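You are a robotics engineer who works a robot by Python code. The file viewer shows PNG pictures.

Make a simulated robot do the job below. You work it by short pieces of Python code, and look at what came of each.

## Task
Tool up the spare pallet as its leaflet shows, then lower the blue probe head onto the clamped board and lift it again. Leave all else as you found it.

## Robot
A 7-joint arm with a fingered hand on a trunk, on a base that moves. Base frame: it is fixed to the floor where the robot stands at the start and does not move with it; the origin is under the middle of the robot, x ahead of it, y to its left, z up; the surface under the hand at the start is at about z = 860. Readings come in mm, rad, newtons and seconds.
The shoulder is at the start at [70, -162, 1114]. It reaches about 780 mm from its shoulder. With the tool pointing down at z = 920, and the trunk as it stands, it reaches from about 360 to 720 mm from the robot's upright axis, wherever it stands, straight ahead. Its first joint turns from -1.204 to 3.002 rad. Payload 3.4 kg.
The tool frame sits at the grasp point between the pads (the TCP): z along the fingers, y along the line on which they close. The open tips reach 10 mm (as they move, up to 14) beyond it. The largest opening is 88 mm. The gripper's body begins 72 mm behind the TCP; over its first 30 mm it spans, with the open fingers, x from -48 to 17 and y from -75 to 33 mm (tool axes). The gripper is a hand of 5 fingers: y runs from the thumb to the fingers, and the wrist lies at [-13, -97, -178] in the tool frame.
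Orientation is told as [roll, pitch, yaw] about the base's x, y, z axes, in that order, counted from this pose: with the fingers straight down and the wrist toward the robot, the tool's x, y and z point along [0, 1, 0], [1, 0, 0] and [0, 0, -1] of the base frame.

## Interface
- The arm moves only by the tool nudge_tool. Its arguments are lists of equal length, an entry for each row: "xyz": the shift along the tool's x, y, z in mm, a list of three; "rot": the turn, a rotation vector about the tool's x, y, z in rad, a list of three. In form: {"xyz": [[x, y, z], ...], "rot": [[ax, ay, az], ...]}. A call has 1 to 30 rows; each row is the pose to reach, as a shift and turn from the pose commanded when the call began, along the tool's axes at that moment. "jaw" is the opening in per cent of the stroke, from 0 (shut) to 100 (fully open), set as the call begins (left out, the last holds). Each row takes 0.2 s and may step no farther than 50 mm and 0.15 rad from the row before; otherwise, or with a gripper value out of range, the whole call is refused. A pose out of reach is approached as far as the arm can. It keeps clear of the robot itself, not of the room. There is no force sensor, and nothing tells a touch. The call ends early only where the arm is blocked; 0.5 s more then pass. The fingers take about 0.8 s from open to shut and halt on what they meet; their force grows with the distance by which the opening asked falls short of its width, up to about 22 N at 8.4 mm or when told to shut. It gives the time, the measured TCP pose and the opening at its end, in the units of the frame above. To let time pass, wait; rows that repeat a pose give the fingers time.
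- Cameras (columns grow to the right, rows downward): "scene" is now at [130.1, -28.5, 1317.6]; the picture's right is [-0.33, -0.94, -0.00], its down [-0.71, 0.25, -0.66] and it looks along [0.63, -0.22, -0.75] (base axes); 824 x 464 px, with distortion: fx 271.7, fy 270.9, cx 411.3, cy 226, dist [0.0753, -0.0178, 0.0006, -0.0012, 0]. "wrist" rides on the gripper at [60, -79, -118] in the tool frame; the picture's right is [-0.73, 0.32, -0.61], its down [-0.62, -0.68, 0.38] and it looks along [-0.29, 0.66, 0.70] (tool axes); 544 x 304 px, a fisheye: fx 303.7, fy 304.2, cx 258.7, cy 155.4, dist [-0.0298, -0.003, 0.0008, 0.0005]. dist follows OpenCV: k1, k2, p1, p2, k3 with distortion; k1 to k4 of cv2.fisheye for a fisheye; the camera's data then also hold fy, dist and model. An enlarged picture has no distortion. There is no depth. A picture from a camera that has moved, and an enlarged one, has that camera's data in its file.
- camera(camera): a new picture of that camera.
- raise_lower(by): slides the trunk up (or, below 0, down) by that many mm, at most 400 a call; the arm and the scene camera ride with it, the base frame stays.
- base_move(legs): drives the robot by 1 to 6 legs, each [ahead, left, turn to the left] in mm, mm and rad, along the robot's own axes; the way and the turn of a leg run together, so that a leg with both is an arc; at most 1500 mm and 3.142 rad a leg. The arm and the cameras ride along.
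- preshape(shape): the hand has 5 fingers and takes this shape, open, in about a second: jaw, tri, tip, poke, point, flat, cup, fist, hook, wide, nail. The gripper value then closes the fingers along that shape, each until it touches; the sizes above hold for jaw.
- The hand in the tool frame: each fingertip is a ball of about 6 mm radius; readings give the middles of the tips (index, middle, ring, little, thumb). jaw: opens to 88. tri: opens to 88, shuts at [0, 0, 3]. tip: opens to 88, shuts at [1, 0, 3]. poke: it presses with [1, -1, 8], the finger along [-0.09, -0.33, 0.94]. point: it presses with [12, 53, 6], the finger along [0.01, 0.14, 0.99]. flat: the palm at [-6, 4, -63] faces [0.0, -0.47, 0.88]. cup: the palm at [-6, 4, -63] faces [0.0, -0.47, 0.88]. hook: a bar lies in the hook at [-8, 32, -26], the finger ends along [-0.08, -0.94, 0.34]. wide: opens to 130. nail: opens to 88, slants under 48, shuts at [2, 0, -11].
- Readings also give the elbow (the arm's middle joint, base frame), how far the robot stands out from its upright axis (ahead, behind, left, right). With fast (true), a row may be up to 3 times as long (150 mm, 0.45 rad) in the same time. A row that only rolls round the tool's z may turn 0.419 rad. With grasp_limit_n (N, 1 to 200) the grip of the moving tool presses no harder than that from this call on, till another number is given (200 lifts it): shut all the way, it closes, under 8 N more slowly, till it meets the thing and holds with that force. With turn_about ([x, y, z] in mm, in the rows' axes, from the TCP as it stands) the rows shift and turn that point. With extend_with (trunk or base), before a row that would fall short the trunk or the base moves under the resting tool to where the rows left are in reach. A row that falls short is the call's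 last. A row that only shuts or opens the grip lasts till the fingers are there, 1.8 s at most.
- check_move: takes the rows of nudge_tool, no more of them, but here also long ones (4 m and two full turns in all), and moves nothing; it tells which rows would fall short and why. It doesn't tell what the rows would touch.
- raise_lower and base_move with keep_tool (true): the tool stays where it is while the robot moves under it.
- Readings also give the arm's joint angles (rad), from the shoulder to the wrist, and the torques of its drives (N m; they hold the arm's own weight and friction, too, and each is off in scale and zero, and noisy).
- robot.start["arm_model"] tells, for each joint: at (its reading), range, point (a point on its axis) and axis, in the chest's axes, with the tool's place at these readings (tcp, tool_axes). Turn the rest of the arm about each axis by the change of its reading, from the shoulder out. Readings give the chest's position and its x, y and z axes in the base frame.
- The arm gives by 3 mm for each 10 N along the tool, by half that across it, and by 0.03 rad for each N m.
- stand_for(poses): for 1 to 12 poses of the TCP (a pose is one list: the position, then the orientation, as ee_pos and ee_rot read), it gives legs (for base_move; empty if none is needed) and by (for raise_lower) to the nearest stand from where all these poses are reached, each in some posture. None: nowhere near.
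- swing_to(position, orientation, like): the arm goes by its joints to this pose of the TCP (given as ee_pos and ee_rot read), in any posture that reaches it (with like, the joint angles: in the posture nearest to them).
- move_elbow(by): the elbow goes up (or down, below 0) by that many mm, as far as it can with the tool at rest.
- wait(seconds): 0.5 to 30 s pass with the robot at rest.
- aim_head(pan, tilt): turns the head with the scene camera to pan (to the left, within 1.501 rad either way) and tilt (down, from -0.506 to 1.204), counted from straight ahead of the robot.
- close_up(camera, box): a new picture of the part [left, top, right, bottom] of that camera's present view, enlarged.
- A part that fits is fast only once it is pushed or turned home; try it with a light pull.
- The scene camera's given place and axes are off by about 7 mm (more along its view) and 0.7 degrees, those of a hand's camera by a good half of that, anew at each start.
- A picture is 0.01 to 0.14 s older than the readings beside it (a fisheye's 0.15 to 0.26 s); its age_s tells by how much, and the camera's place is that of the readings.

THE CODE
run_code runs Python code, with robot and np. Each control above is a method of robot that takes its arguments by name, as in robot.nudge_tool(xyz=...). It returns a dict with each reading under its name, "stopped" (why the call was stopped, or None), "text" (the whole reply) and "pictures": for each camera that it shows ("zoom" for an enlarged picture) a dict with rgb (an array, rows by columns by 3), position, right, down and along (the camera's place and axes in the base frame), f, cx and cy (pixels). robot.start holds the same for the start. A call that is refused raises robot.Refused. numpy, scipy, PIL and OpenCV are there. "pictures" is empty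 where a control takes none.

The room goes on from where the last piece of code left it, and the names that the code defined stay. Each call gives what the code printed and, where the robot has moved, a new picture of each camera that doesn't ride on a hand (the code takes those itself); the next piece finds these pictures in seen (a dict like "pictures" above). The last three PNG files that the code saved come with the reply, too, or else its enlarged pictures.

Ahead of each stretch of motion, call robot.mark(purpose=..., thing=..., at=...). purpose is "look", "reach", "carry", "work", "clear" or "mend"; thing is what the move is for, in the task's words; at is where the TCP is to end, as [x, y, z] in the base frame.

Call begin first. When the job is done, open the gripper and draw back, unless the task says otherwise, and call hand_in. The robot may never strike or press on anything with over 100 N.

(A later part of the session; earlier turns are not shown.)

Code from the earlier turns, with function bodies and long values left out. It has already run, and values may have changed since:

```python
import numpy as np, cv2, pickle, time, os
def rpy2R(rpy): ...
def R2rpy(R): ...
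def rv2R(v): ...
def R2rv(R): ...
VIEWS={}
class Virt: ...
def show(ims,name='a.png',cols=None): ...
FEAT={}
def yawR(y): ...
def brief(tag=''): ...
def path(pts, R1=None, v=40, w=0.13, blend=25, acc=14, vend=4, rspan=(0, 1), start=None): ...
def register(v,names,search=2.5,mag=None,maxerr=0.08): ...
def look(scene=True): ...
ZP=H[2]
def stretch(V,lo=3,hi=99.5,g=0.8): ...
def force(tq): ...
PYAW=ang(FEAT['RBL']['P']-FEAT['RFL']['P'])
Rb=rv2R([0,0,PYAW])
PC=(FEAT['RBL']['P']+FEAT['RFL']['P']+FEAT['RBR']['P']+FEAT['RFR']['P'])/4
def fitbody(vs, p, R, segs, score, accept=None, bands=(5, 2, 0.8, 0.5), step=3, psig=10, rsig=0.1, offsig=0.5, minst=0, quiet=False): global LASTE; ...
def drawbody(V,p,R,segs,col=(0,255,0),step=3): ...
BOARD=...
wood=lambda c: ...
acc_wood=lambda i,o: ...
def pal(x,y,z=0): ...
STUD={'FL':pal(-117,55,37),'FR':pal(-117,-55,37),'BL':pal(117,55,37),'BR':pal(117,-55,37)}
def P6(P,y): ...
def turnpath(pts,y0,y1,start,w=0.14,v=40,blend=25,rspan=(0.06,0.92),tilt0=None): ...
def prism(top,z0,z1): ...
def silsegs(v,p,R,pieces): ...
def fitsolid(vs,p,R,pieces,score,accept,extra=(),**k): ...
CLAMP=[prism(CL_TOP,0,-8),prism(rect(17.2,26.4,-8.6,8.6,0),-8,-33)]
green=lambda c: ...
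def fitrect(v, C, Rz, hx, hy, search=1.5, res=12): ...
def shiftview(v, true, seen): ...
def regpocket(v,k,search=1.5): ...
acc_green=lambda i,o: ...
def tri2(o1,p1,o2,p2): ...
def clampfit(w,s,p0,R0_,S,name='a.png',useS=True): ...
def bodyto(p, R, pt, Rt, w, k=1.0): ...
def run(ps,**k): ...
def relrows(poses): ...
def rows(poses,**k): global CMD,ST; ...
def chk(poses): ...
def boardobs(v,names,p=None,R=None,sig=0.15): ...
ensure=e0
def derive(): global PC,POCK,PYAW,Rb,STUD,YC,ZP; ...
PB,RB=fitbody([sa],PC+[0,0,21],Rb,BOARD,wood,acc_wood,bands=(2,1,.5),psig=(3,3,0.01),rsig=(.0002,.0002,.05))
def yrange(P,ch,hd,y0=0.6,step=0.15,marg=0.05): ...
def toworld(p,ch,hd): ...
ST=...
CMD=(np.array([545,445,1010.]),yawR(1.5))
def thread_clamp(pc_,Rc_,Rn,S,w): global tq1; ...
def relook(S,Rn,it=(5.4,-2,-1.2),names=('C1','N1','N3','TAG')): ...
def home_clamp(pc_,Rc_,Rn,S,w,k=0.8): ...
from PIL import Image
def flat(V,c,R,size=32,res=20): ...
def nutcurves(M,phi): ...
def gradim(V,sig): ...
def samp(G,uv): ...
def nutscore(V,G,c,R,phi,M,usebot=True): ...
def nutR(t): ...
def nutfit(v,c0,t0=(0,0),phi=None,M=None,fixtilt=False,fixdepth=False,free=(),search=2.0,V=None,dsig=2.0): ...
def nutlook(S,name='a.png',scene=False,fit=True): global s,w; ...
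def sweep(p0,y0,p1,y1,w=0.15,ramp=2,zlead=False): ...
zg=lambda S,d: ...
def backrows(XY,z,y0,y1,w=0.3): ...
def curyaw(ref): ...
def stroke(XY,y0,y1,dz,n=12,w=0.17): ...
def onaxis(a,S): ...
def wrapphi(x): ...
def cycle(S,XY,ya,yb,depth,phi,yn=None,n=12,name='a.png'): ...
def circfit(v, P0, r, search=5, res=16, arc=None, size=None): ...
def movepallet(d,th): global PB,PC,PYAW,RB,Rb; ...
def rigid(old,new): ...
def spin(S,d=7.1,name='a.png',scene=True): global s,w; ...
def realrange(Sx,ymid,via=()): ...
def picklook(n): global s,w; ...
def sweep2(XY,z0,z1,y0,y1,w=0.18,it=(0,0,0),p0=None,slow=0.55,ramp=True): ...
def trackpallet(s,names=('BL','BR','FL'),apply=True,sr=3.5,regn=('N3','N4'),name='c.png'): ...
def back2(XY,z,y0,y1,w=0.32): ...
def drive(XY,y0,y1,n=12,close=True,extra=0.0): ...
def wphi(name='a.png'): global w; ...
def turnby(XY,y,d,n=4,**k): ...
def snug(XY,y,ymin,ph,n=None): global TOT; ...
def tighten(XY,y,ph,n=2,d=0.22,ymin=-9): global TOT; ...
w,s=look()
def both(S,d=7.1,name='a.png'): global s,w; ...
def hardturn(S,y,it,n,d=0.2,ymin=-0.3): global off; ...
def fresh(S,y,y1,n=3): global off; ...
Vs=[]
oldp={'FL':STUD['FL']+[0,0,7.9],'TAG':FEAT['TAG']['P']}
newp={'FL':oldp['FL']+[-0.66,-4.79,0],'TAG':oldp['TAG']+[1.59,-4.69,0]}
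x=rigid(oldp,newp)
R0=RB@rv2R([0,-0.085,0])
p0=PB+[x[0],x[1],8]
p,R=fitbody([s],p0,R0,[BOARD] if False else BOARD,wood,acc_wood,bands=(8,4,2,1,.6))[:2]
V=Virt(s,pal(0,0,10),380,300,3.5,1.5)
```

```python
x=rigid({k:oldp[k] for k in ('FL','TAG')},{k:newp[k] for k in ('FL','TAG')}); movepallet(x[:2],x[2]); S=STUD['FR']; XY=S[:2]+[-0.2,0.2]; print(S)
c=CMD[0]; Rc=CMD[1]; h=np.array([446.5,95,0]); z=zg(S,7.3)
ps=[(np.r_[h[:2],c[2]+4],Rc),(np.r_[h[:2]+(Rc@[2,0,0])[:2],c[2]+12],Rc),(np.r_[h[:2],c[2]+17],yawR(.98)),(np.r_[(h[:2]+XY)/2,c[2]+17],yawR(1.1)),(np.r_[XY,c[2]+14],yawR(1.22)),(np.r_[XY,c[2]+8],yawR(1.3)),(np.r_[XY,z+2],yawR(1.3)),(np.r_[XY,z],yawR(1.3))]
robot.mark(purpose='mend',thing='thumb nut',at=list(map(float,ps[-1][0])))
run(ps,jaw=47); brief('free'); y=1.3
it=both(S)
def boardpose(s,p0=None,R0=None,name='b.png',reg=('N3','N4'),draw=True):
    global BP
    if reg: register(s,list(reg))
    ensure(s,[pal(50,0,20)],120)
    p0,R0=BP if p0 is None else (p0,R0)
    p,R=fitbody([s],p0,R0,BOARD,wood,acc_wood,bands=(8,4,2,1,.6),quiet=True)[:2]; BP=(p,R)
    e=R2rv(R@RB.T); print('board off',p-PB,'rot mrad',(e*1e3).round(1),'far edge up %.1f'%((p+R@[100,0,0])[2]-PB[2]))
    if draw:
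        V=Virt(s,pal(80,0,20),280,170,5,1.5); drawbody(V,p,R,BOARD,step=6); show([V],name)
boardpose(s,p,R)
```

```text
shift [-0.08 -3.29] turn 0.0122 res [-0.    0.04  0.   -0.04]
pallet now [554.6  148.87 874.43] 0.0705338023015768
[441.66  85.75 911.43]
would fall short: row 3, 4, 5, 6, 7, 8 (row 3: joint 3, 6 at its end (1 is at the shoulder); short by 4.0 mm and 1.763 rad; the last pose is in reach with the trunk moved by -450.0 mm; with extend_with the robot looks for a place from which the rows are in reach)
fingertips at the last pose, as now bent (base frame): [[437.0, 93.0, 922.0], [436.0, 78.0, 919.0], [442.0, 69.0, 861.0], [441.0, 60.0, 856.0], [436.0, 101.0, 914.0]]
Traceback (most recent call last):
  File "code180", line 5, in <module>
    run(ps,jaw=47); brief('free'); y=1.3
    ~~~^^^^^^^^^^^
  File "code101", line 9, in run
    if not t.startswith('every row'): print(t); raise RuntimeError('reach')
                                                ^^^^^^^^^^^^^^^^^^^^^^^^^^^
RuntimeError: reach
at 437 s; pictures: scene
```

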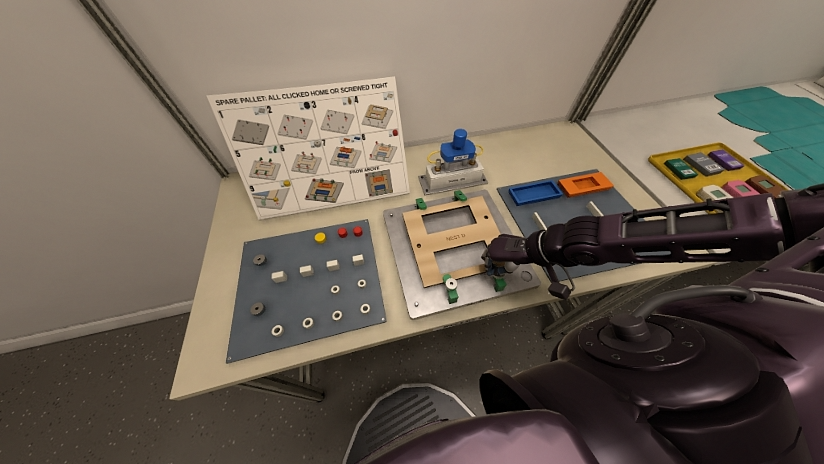

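```python
import types
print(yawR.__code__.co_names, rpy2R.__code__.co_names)
R0=np.array([[0,1,0],[1,0,0],[0,0,-1.]])
print(R2rv(yawR(0.9)@CMD[1].T), R2rpy(CMD[1]), ST['ee_rot'])
used=set()
def names(co):
    s_=set(co.co_names)
    for k in co.co_consts:
        if isinstance(k,types.CodeType): s_|=names(k)
    return s_
for n_,f_ in list(globals().items()):
    fs=[f_] if isinstance(f_,types.FunctionType) else ([m for m in vars(f_).values() if isinstance(m,types.FunctionType)] if isinstance(f_,type) and n_=='Virt' else [])
    for ff in fs:
        if ff.__globals__ is globals():
            import dis
            def gl(co):
                o={i.argval for i in dis.get_instructions(co) if i.opname in('LOAD_GLOBAL',)}
                for k in co.co_consts:
                    if isinstance(k,types.CodeType): o|=gl(k)
                return o
            for k in gl(ff.__code__):
                if k in globals() and not callable(globals()[k]) and not isinstance(globals()[k],types.ModuleType): used.add((k,n_))
D={}
for k,n_ in used: D.setdefault(k,[]).append(n_)
print({k:v[:4] for k,v in D.items()})
```

```text
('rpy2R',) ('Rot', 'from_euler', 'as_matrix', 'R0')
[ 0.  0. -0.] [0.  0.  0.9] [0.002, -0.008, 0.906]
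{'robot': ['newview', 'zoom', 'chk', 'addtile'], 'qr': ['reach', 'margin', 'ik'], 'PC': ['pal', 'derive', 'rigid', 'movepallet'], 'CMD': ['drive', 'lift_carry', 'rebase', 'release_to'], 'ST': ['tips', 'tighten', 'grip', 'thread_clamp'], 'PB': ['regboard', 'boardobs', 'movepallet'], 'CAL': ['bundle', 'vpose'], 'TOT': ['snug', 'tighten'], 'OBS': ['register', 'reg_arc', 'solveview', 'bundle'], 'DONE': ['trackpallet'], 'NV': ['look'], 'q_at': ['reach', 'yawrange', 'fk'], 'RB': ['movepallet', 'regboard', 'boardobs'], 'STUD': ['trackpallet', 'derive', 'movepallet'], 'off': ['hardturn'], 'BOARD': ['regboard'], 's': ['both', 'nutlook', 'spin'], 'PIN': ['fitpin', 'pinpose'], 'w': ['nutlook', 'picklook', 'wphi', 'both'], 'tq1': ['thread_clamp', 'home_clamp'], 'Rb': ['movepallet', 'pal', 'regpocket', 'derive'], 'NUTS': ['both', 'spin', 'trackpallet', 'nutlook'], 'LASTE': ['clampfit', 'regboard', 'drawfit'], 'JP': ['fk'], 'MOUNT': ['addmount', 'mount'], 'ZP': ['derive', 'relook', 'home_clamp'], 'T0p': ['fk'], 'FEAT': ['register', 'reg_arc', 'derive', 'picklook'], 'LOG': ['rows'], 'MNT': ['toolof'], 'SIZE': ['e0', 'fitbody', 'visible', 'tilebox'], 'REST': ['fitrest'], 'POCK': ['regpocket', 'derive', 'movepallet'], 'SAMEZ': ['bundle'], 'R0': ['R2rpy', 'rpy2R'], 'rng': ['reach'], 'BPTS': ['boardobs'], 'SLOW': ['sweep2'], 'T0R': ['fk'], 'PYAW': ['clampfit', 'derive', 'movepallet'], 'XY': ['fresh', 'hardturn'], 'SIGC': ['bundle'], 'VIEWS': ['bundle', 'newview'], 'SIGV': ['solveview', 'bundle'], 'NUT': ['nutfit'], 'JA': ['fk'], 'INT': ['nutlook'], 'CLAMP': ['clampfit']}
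at 437 s; pictures: none, as the robot has not moved
```

```python
BP=(p,R)
c=CMD[0]; Rc=CMD[1]; h=np.array([446.5,95,0]); z=zg(S,7.3)
ps=[(np.r_[h[:2],c[2]+4],Rc),(np.r_[h[:2]+(Rc@[2,0,0])[:2],c[2]+12],Rc),(np.r_[h[:2],c[2]+17],yawR(.98)),(np.r_[(h[:2]+XY)/2,c[2]+17],yawR(1.1)),(np.r_[XY,c[2]+14],yawR(1.22)),(np.r_[XY,c[2]+8],yawR(1.3)),(np.r_[XY,z+2],yawR(1.3)),(np.r_[XY,z],yawR(1.3))]
robot.mark(purpose='mend',thing='thumb nut',at=list(map(float,ps[-1][0])))
run(ps,jaw=47); brief('free'); y=1.3
it=both(S)
def boardpose(s,name='b.png',reg=('N3','N4'),draw=True):
    global BP
    if reg: register(s,list(reg))
    ensure(s,[pal(50,0,20)],120)
    p,R=fitbody([s],BP[0],BP[1],BOARD,wood,acc_wood,bands=(8,4,2,1,.6),quiet=True)[:2]; BP=(p,R)
    e=R2rv(R@RB.T); print('board off',p-PB,'rot mrad',(e*1e3).round(1),'far edge up %.1f'%((p+R@[100,0,0])[2]-PB[2]))
    if draw:
        V=Virt(s,pal(80,0,20),280,170,5,1.5); drawbody(V,p,R,BOARD,step=6); show([V],name)
boardpose(s)
```

```text
free t 438.7 pos [440.8  86.2 917. ] rot [0.004, -0.002, 1.295] err [-0.66  0.25 -0.93] rerr [ 3.01  3.31 -5.  ] w 42.0 
w145 tool [441.23  86.63 916.56] err [-0.23  0.68 -1.37] rerr [ 1.67  2.52 -3.82]
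   wrist phi 0.298 (476) scene phi 0.300 (556) in tool [ 0.13  0.   -1.46] tips [ 7.9 27.4] [-7.6 27.6] [  0.6 -28.1]
s145 adj [ 0.08  0.04  0.07  0.25 -0.42 -0.1 ] res {'N3': 0.04, 'N4': 0.05}
board off [-0.46  0.31 10.03] rot mrad [   9.2 -126.4    3.5] far edge up 22.7
at 439 s; pictures: scene, a.png, b.png
```

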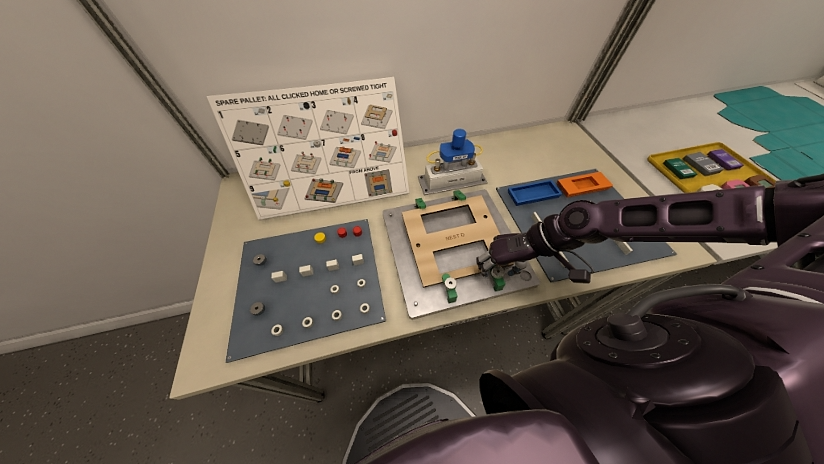

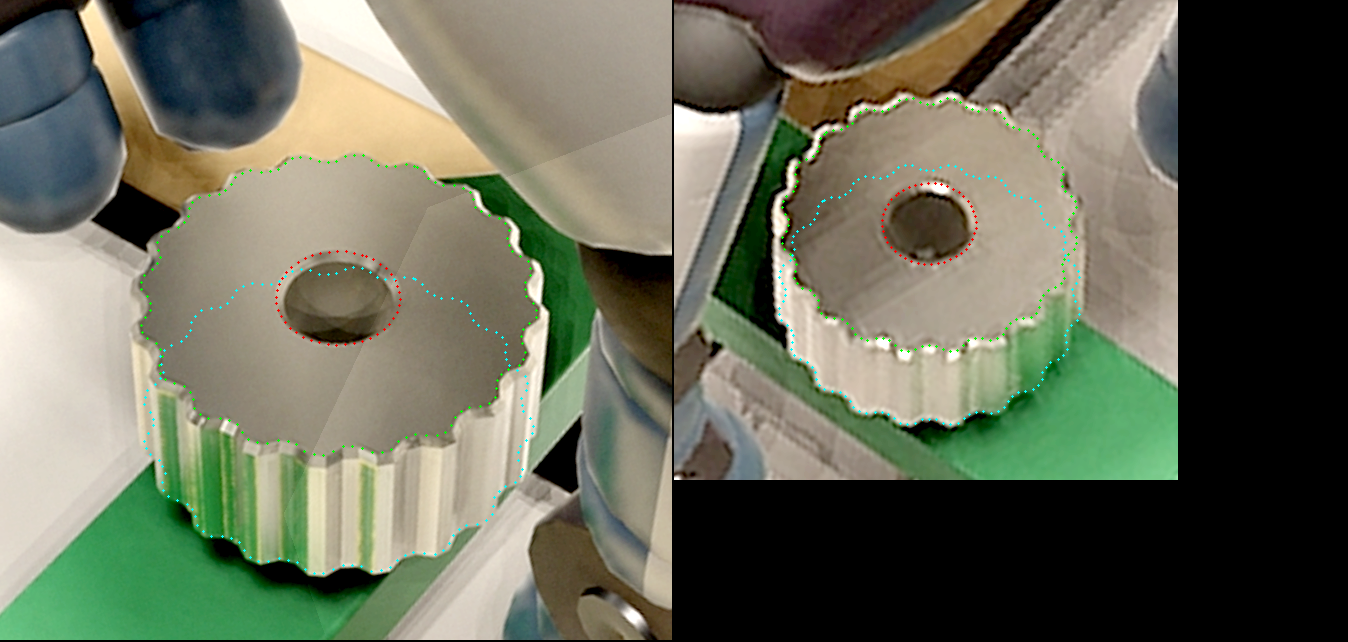

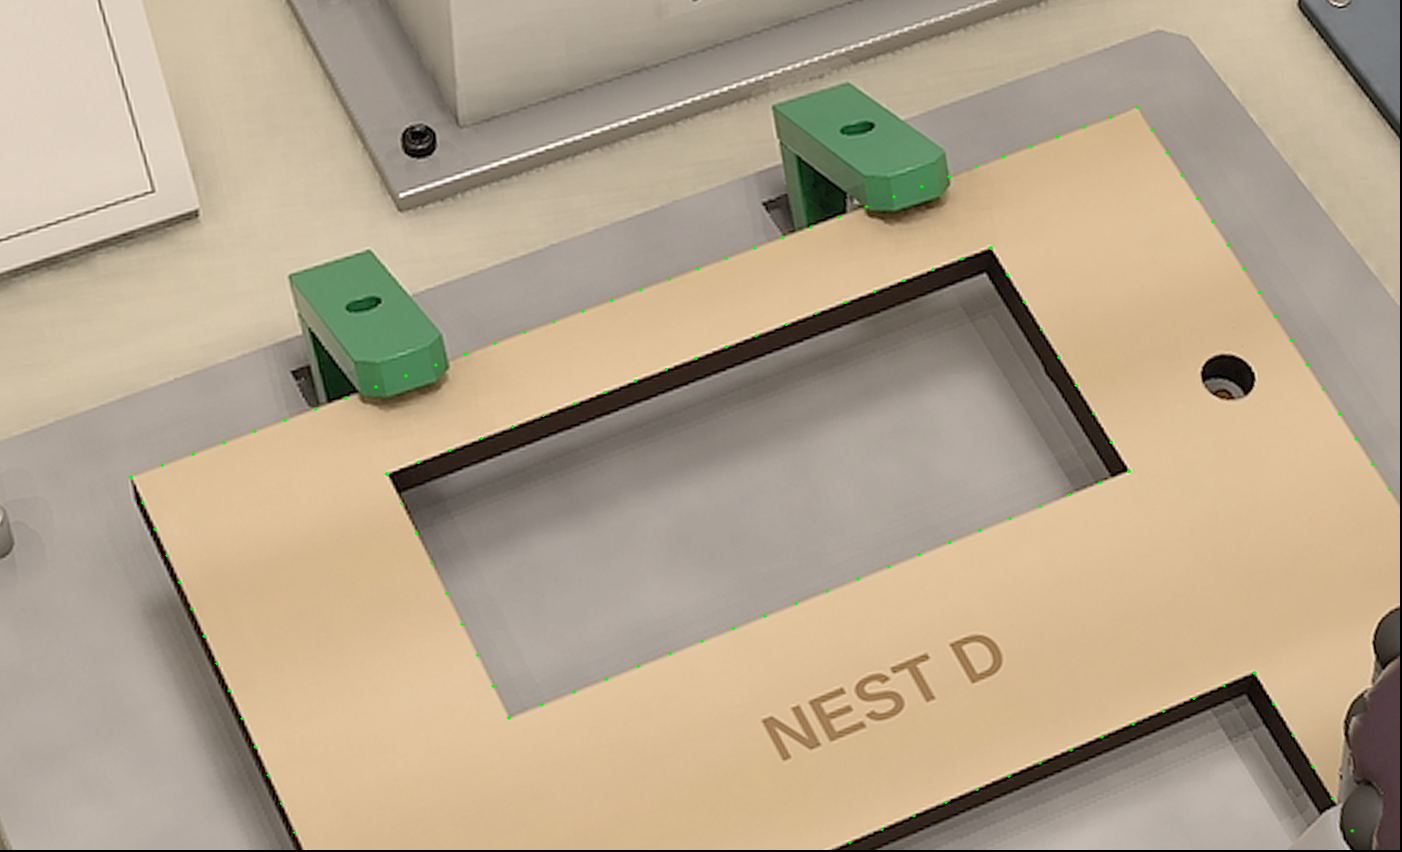

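```python
p=CMD[0].copy()
robot.mark(purpose='mend',thing='thumb nut',at=list(map(float,p)))
rows([CMD],jaw=0,grasp_limit_n=17)
rows([(p,yawR(y+x)) for x in np.arange(0.06,0.61,0.06)]); y+=0.6; brief('slack')
it=both(S); boardpose(s)
```

```text
slack t 443.0 pos [440.8  86.5 917.3] rot [0.0, -0.005, 1.892] err [-0.66  0.55 -0.63] rerr [ 4.74  1.6  -8.  ] w 16.2 
w146 tool [441.97  86.26 916.78] err [ 0.51  0.31 -1.14] rerr [ 5.35 -0.68 -7.71]
   wrist phi 0.146 (380) scene phi 0.156 (307) in tool [-0.16  0.49 -1.94] tips [ 7.5 14.4] [-7.1 14. ] [ -2.4 -16.1]
s146 adj [ 0.1   0.02  0.07  0.18 -0.51 -0.17] res {'N3': 0.03, 'N4': 0.04}
board off [-0.31  0.21  8.12] rot mrad [  7.  -99.5   3.6] far edge up 18.1
at 443 s; pictures: scene, a.png, b.png
```

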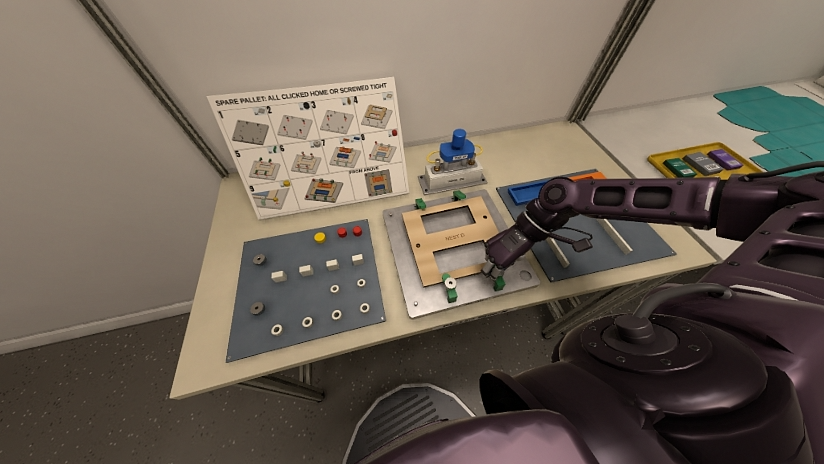

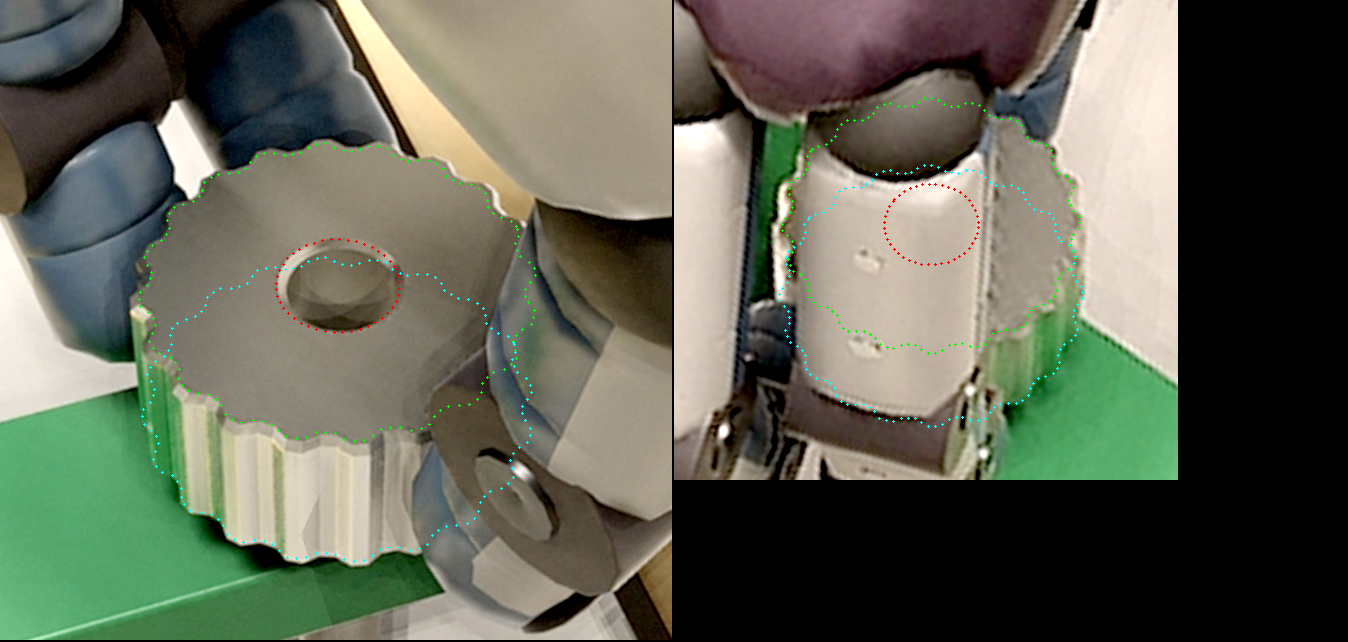

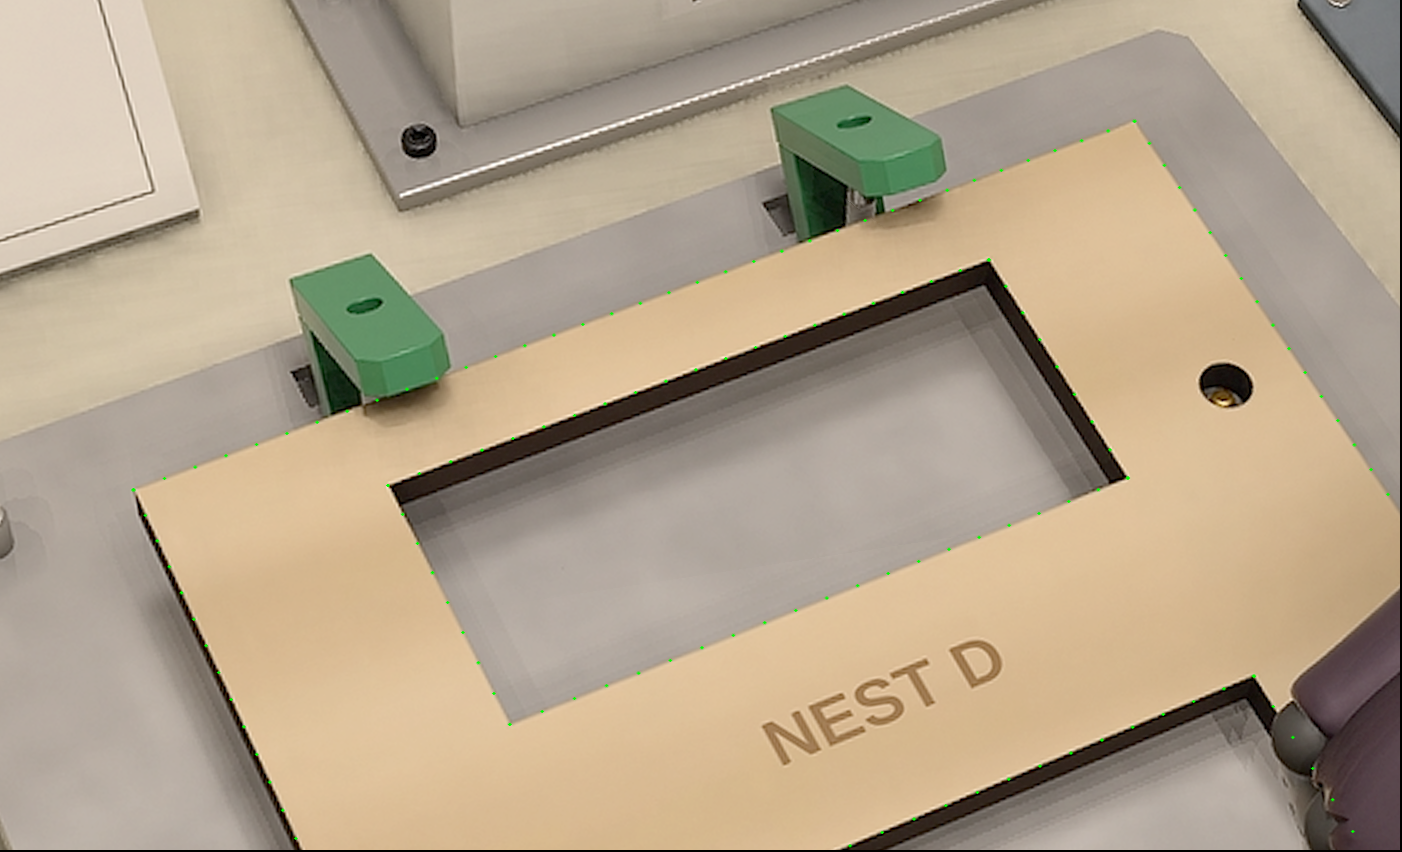

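```python
run(sweep2(XY,p[2],p[2]+0.25,y,3.5,w=.12,p0=CMD[0])); y=3.5; brief('slack')
w,s=look(); print(wphi()); boardpose(s)
```

```text
slack t 446.4 pos [441.1  86.7 917.4] rot [-0.001, -0.001, -2.782] err [-0.36  0.75 -0.78] rerr [0.58 1.29 1.18] w 16.6 
w147 tool [441.76  86.66 916.88] err [ 0.3   0.71 -1.29] rerr [0.92 2.11 1.62]
w148 tool [441.76  86.66 916.88] err [ 0.3   0.71 -1.29] rerr [0.92 2.11 1.62]
(np.float64(0.18178688466834522), array([-0.27,  0.93, -2.23]), np.float64(469.3218431219318))
s147 adj [ 0.09  0.03  0.07  0.25 -0.49 -0.1 ] res {'N3': 0.01, 'N4': 0.05}
board off [-0.69  0.19  6.6 ] rot mrad [  4.1 -65.9   1.2] far edge up 13.2
at 446 s; pictures: scene, a.png, b.png
```

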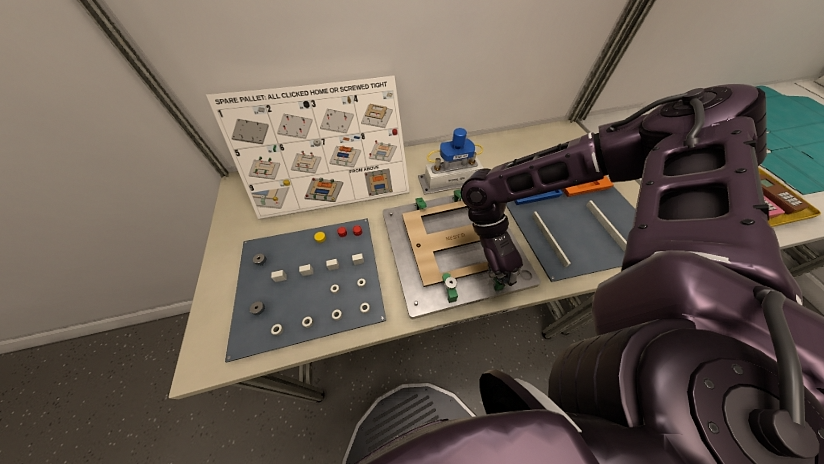

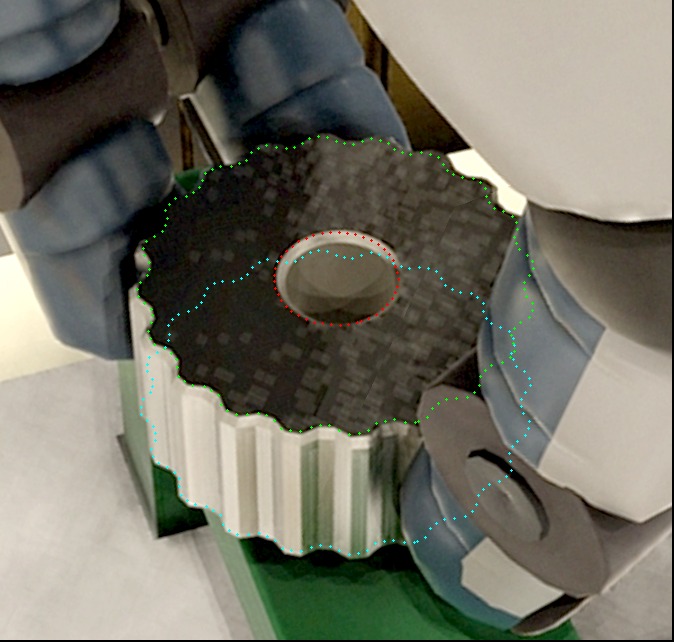

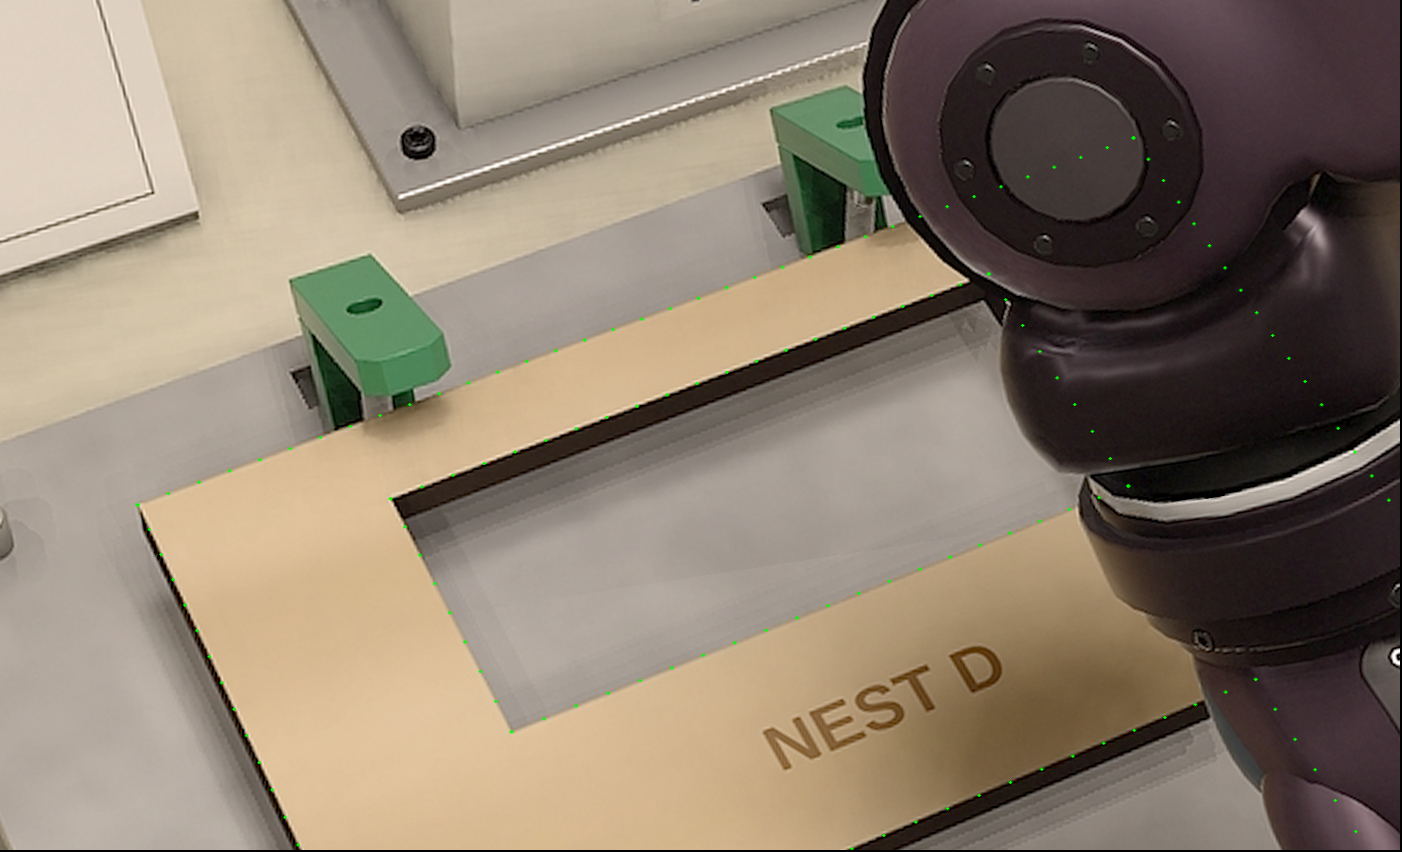

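```python
print(CLAMP if len(str(CLAMP))<1500 else [np.array(q).round(1).tolist() for q in CLAMP])
v=VIEWS['s146']; Vs=[]; CP={}
for n in ('BL','BR'):
    Sx=STUD[n]; best=None
    pa,Ra=Sx+[3,0,6],rv2R([0,0,PYAW])@rv2R([0,.42,0])
    pa,Ra,sg=fitsolid([v],pa,Ra,CLAMP,green,acc_green,bands=(6,4,2.5,1.2,.6,.5),offsig=0.01,rsig=0.2,psig=3.0,step=1.2)
    CP[n]=(pa,Ra); print(n,'hole top - stud top',rv2R([0,0,-PYAW])@(pa-Sx),'rot',R2rv(rv2R([0,0,-PYAW])@Ra),'heel corners z',[(pa+Ra@[xx,yy,-33])[2]-ZP for xx in (17.2,26.8) for yy in (-8.8,8.8)])
    V=Virt(v,Sx-[0,0,6],70,70,9,1.5); drawbody(V,pa,Ra,silsegs(v,pa,Ra,CLAMP),step=2); V.circ(pa,3.75,(255,255,0),Ra,18); V.circ(Sx,2,(255,0,0),N=12); V.circ(Sx-[0,0,15],3,(255,0,0),N=12); Vs.append(V)
show(Vs,'a.png')
```

```text
[array([[ 26.8,   8.8,   0. ],
       [ 26.8,   8.8,  -8. ],
       [ 26.8,  -8.8,   0. ],
       [ 26.8,  -8.8,  -8. ],
       [-24.9,  -8.8,   0. ],
       [-24.9,  -8.8,  -8. ],
       [-28.7,  -5. ,   0. ],
       [-28.7,  -5. ,  -8. ],
       [-28.7,   5. ,   0. ],
       [-28.7,   5. ,  -8. ],
       [-24.9,   8.8,   0. ],
       [-24.9,   8.8,  -8. ]]), array([[ 17.2,  -8.6,  -8. ],
       [ 17.2,  -8.6, -33. ],
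       [ 26.4,  -8.6,  -8. ],
       [ 26.4,  -8.6, -33. ],
       [ 26.4,   8.6,  -8. ],
       [ 26.4,   8.6, -33. ],
       [ 17.2,   8.6,  -8. ],
       [ 17.2,   8.6, -33. ]])]
Traceback (most recent call last):
  File "code185", line 6, in <module>
    pa,Ra,sg=fitsolid([v],pa,Ra,CLAMP,green,acc_green,bands=(6,4,2.5,1.2,.6,.5),offsig=0.01,rsig=0.2,psig=3.0,step=1.2)
             ~~~~~~~~^^^^^^^^^^^^^^^^^^^^^^^^^^^^^^^^^^^^^^^^^^^^^^^^^^^^^^^^^^^^^^^^^^^^^^^^^^^^^^^^^^^^^^^^^^^^^^^^^^
TypeError: fitbody() got multiple values for keyword argument 'step'
at 446 s; pictures: none, as the robot has not moved
```

```python
def perched(v,names=('BL','BR'),init=None,name='a.png'):
    Vs=[]
    for n in names:
        Sx=STUD[n]; ensure(v,[Sx-[0,0,8]],38)
        pa,Ra=CP[n] if n in CP else (Sx+[3,0,6],rv2R([0,0,PYAW])@rv2R([0,.42,0]))
        pa,Ra,sg=fitsolid([v],pa,Ra,CLAMP,green,acc_green,bands=(6,4,2.5,1.2,.6,.5),offsig=0.01,rsig=0.2,psig=3.0)
        CP[n]=(pa,Ra); print(n,'hole top - stud top',rv2R([0,0,-PYAW])@(pa-Sx),'rot',R2rv(rv2R([0,0,-PYAW])@Ra),'heel corners z',np.array([(pa+Ra@[xx,yy,-33])[2]-ZP for xx in (17.2,26.4) for yy in (-8.6,8.6)]),'stud top in clamp',Ra.T@(Sx-pa))
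        V=Virt(v,Sx-[0,0,6],70,70,9,1.5); drawbody(V,pa,Ra,silsegs(v,pa,Ra,CLAMP),step=2); V.circ(pa,3.75,(255,255,0),Ra,18); V.circ(Sx,2,(255,0,0),N=12); V.circ(Sx-[0,0,15],3,(255,0,0),N=12); Vs.append(V)
    show(Vs,name)
CP={}; perched(VIEWS['s146'])
```

```text
body [676.27 210.29 909.24] rot mrad [-58.91 501.09  42.25] sd [1.81 0.48 2.18 6.26 4.48 5.06] n [81] med 0.01 off []
BL hole top - stud top [ 8.58 -2.31 -2.19] rot [-0.04  0.5  -0.03] heel corners z [-1.97 -2.76 -6.39 -7.19] stud top in clamp [-8.65  2.08 -2.14]
body [681.46 102.06 915.72] rot mrad [  7.41 571.25   6.78] sd [1.69 0.82 1.99 5.95 2.91 6.08] n [92] med 0.02 off []
BR hole top - stud top [ 6.13 -0.62  4.29] rot [ 0.03  0.57 -0.06] heel corners z [ 4.15  4.3  -0.82 -0.67] stud top in clamp [-2.86  0.18 -6.94]
at 446 s; pictures: a.png
```

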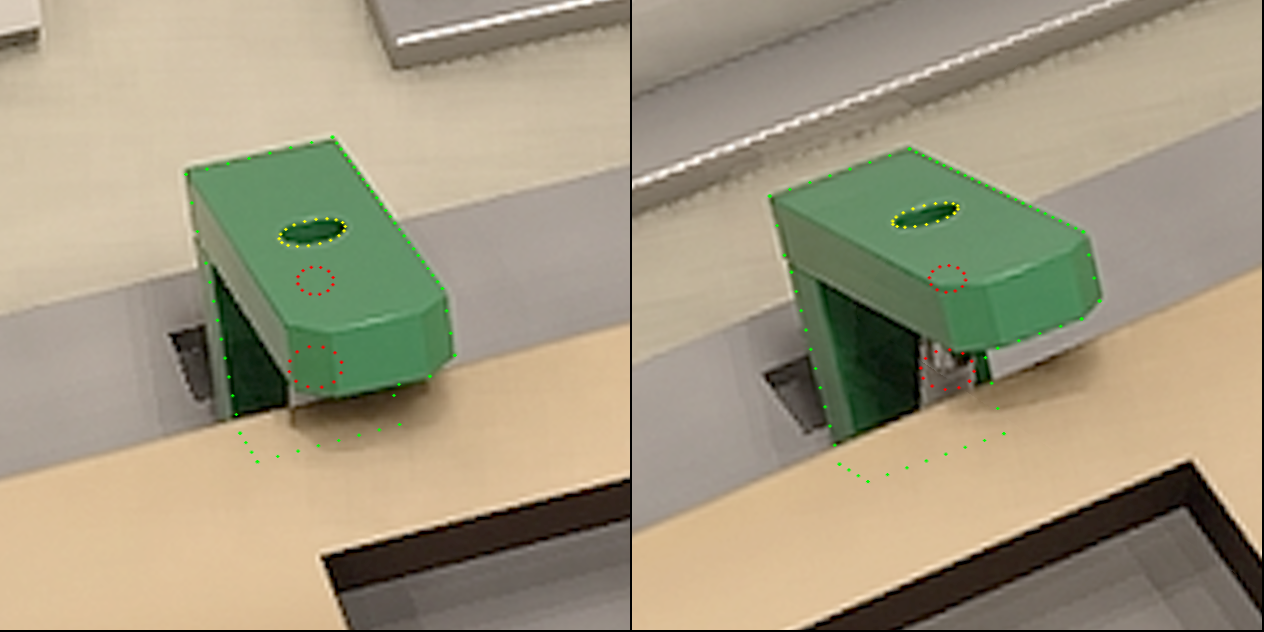

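```python
YP=1.1; tipoff=np.array([1,-1,8.])
Pp=pal(90,0,21+13); g=Pp+[0,0,22]-yawR(YP)@tipoff
c=CMD[0]; ps=[(c+[0,0,0.5],CMD[1]),(c+[0,0,3],CMD[1])]
ps+=turnpath([[c[0],c[1],950],[g[0]-30,g[1],g[2]+8],g],3.5,YP,ps[-1],rspan=(0.1,0.95))
robot.mark(purpose='mend',thing='nest board',at=list(map(float,g)))
run(ps,jaw=47); brief('over')
ST=robot.preshape(shape='poke'); print(ST['fingertips'],ST['width'])
w,s=look(); boardpose(s); perched(s,('BL',),name='a.png')
Image.fromarray(w['pic']['rgb']).resize((1088,608)).save('w.png')
```

```text
over t 452.9 pos [645.1 156.2 938.6] rot [0.003, -0.002, 1.104] err [-0.62  0.55  0.17] rerr [3.14 1.77 4.  ] w 41.7 
[[2.4, 2.8, 3.8], [-8.8, -3.3, -37.2], [-21.2, -5.2, -43.4], [-31.7, -7.2, -45.9], [10.4, 1.8, -33.7]] 0.0
w149 tool [645.4  154.93 938.12] err [-0.33 -0.72 -0.31] rerr [2.65 1.69 3.04]
s149 adj [ 0.09  0.03  0.07  0.24 -0.48 -0.14] res {'N3': 0.04, 'N4': 0.07}
board off [0.17 0.   3.29] rot mrad [  2.6 -45.3   1.2] far edge up 7.8
body [683.34 208.4  900.73] rot mrad [-43.48 495.54  40.33] sd [1.63 0.44 1.98 4.75 3.18 4.34] n [94] med 0.03 off []
BL hole top - stud top [ 15.49  -4.7  -10.7 ] rot [-0.03  0.5  -0.03] heel corners z [-10.62 -11.17 -15.   -15.55] stud top in clamp [-18.87   4.03   2.1 ]
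at 455 s; pictures: scene, b.png, a.png, w.png
```

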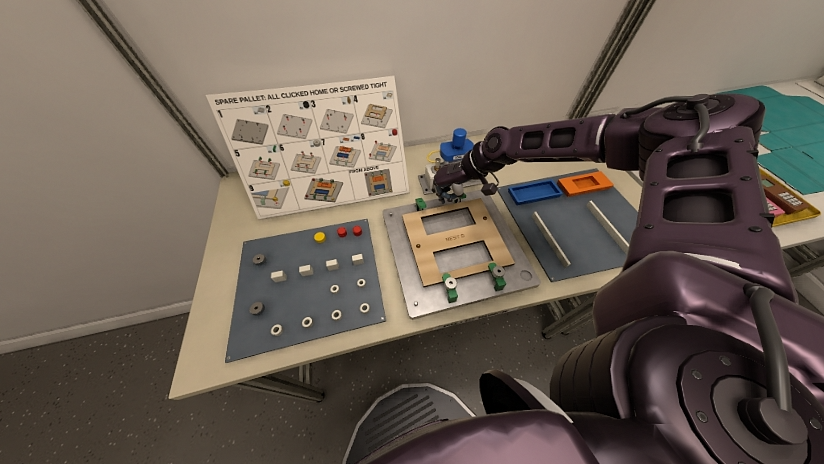

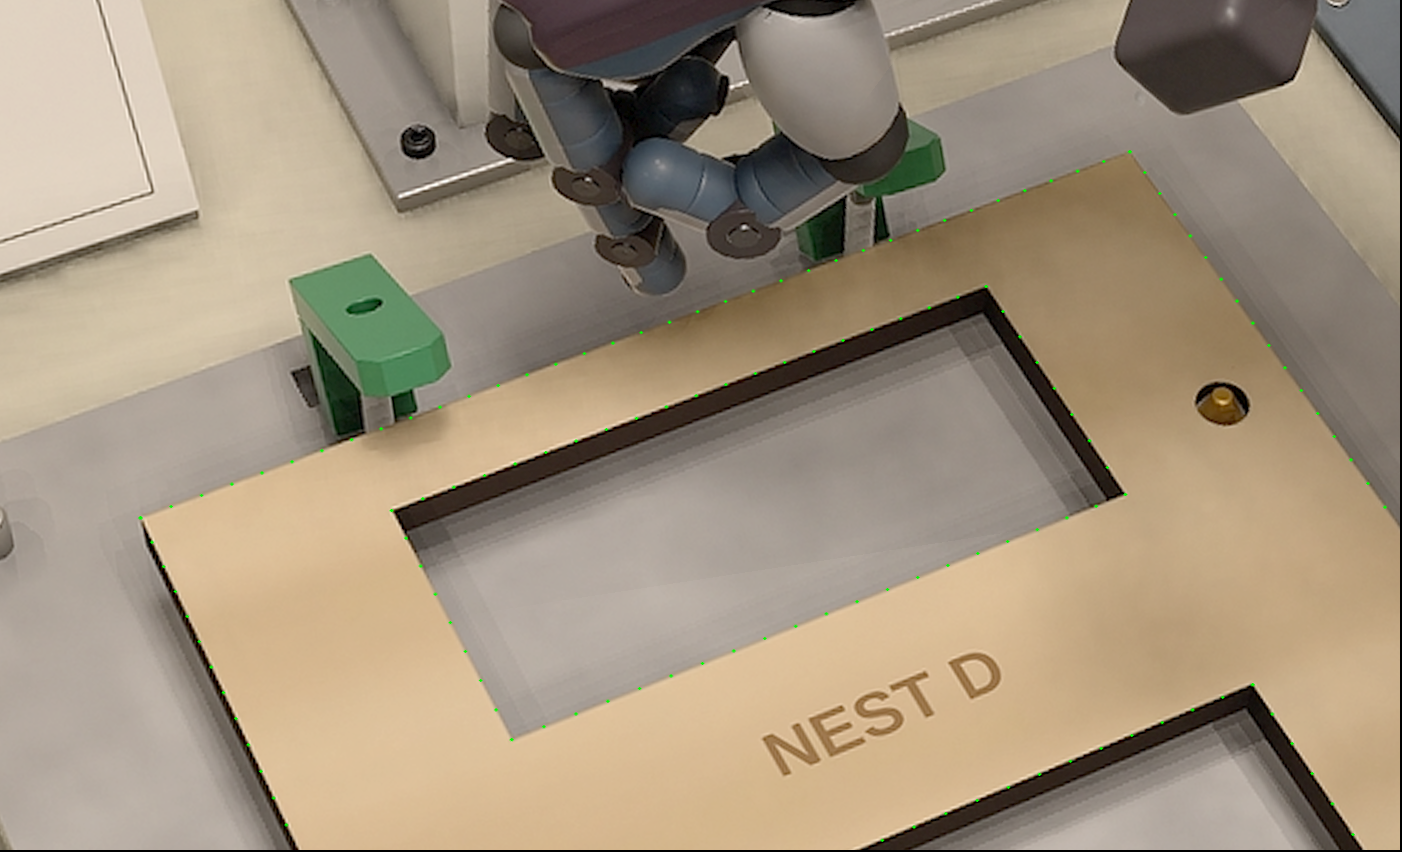

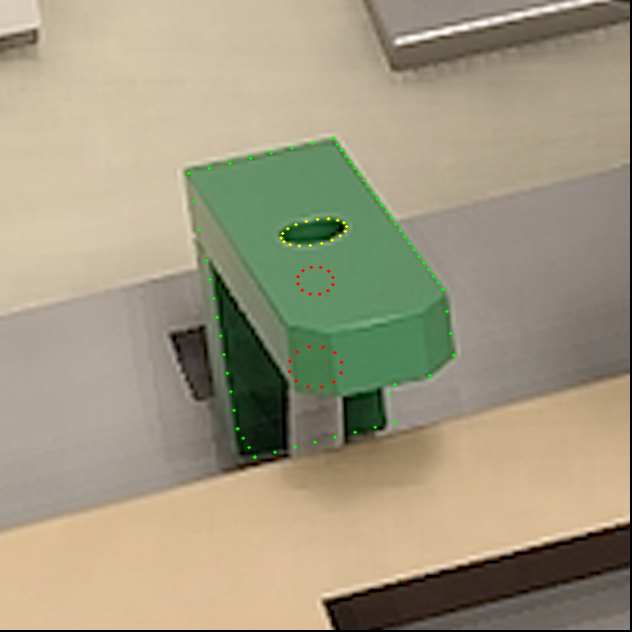

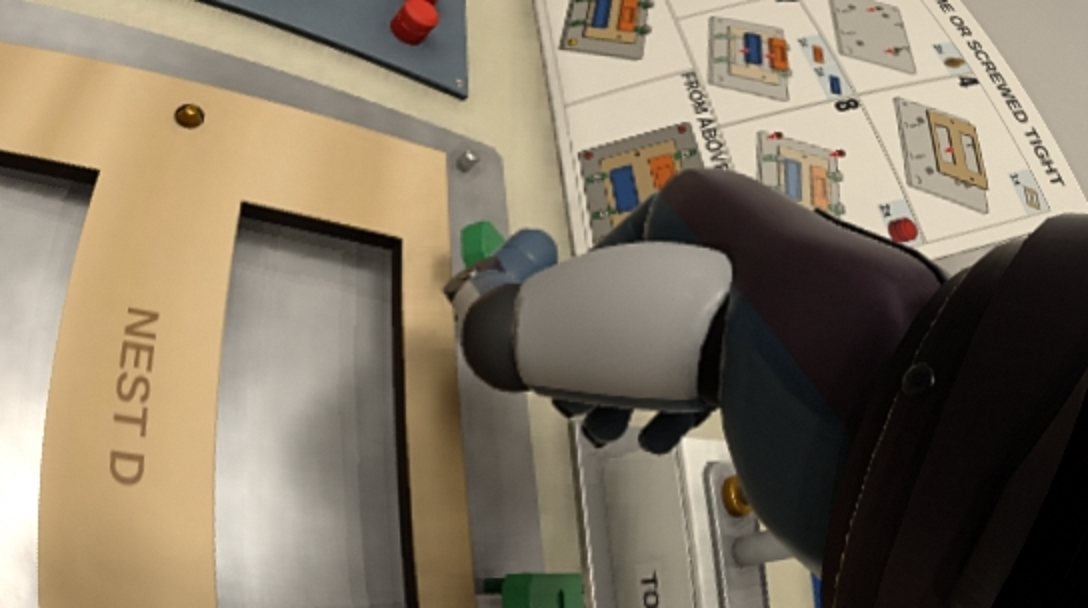

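```python
ball=np.array([2.4,2.8,3.8]); Rp=yawR(YP)
def tcpfor(B,R=None): return np.array(B,float)-(Rp if R is None else R)@ball
tq0=np.array(ST['joint torques'])
tg=tcpfor(pal(90.5,0,21+6-2.5))
c=CMD[0]; ps=[(np.r_[c[:2]+(tg-c)[:2]*min(1,u*2.5),c[2]+(tg[2]-c[2])*u],Rp) for u in (.15,.38,.58,.7,.8,.88,.95,1)]
robot.mark(purpose='mend',thing='nest board',at=list(map(float,tg)))
run(ps); brief('press'); print(force(tq0),ST['fingertips'][0])
w,s=look(); boardpose(s)
```

```text
press t 456.4 pos [646.4 151.5 906.2] rot [0.004, -0.008, 1.102] err [ 0.65 -0.16  3.47] rerr [ 8.94 -0.06  2.02] w 0.0 
[-2.58 -3.02 -5.19] [2.3, -0.1, 1.8]
w150 tool [646.85 151.96 905.28] err [1.1  0.3  2.55] rerr [ 7.44 -1.12  2.66]
s150 adj [ 0.08  0.02  0.06  0.2  -0.43 -0.09] res {'N3': 0.01, 'N4': 0.06}
board off [ 0.42 -0.03 -0.23] rot mrad [-0.1  0.2  0. ] far edge up -0.3
at 456 s; pictures: scene, b.png
```

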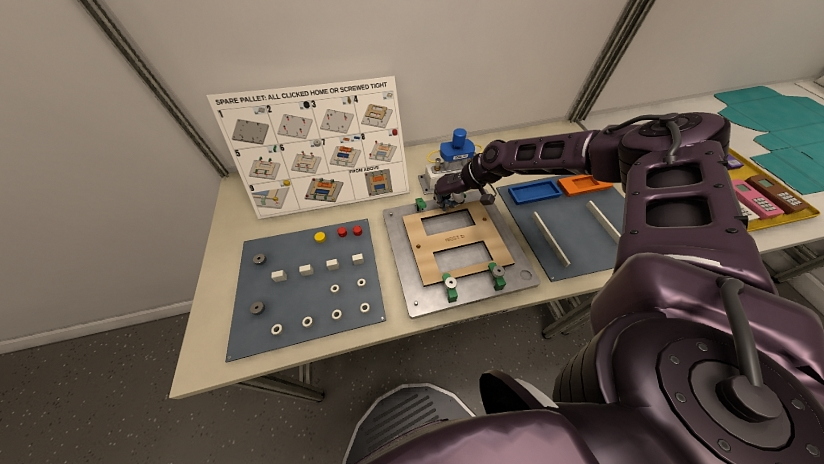

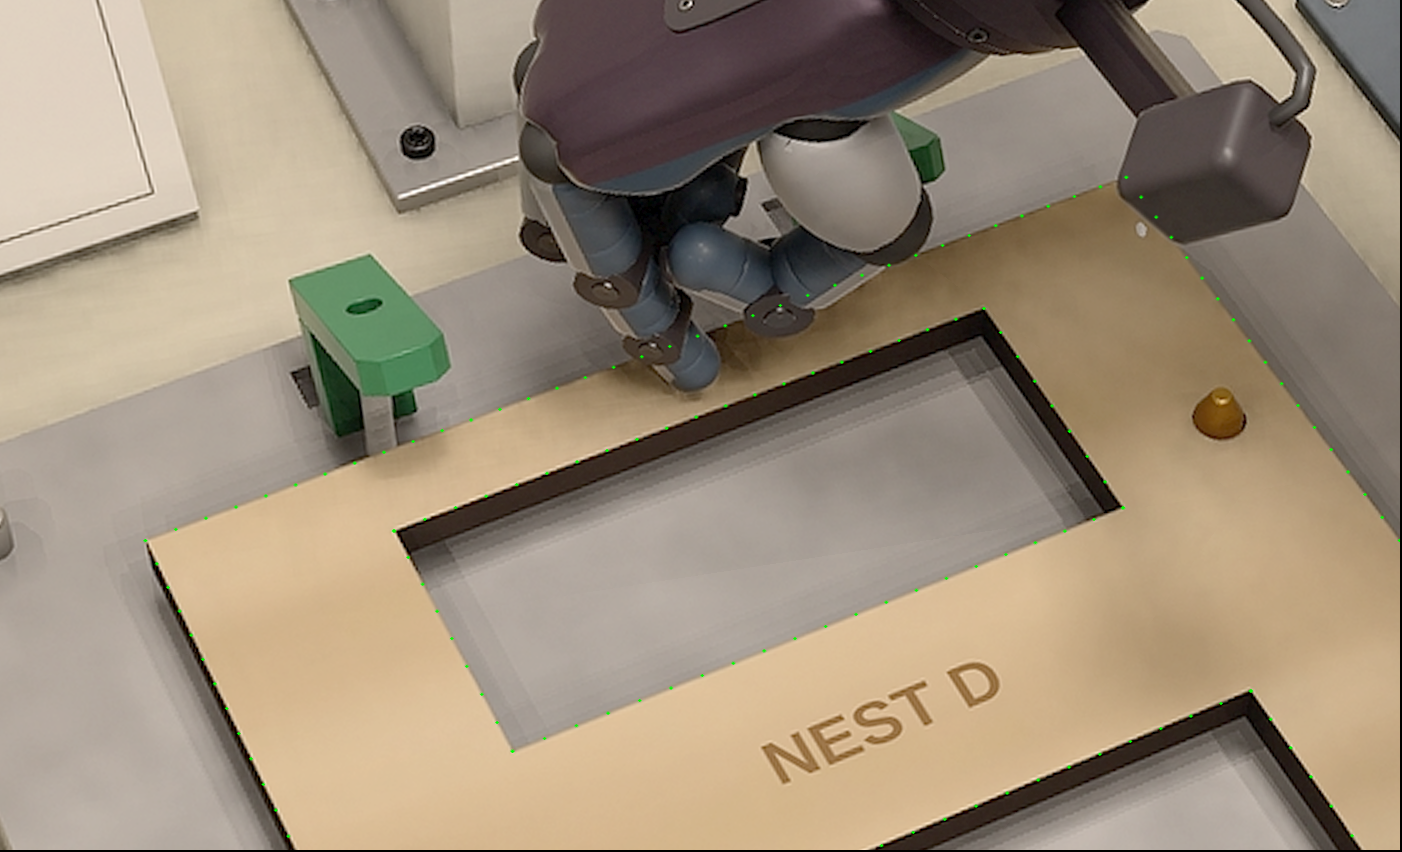

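```python
def toe(n,x,z,y=0): return tcpfor(STUD[n]+Rb@[x,y,z+2])
c=CMD[0]; g=toe('BL',-15,27,-0.3)
ps=path([[c[0]-3,c[1],g[2]+4],[g[0],g[1],g[2]+4],g],Rp,blend=12,v=30)
ps+=[(toe('BL',x_,z_,-0.3),Rp) for x_,z_ in [(-15,23.5),(-15.7,20.5),(-16.7,17.5),(-17.7,14.5),(-18.6,12)]]
robot.mark(purpose='mend',thing='green clamp',at=list(map(float,ps[-1][0])))
run(ps); brief('toe'); print(ST['fingertips'][0])
w,s=look(); boardpose(s,draw=False)
ensure(s,[STUD['BL']],40); show([Virt(s,STUD['BL']-[0,0,8],90,80,9,1.6)],'a.png')
```

```text
toe t 459.1 pos [649.1 205.  928.4] rot [0.003, -0.004, 1.102] err [-0.79 -1.8  -0.83] rerr [4.92 0.86 2.01] w 0.0 
[1.4, 1.0, 3.0]
w151 tool [650.1  207.13 927.73] err [ 0.21  0.32 -1.5 ] rerr [4.77 1.52 3.54]
s151 adj [ 0.08  0.02  0.06  0.2  -0.43 -0.13] res {'N3': 0.03, 'N4': 0.06}
board off [ 0.49 -0.12  0.42] rot mrad [  0.1 -10.9  -0.3] far edge up 1.5
at 459 s; pictures: scene, a.png
```

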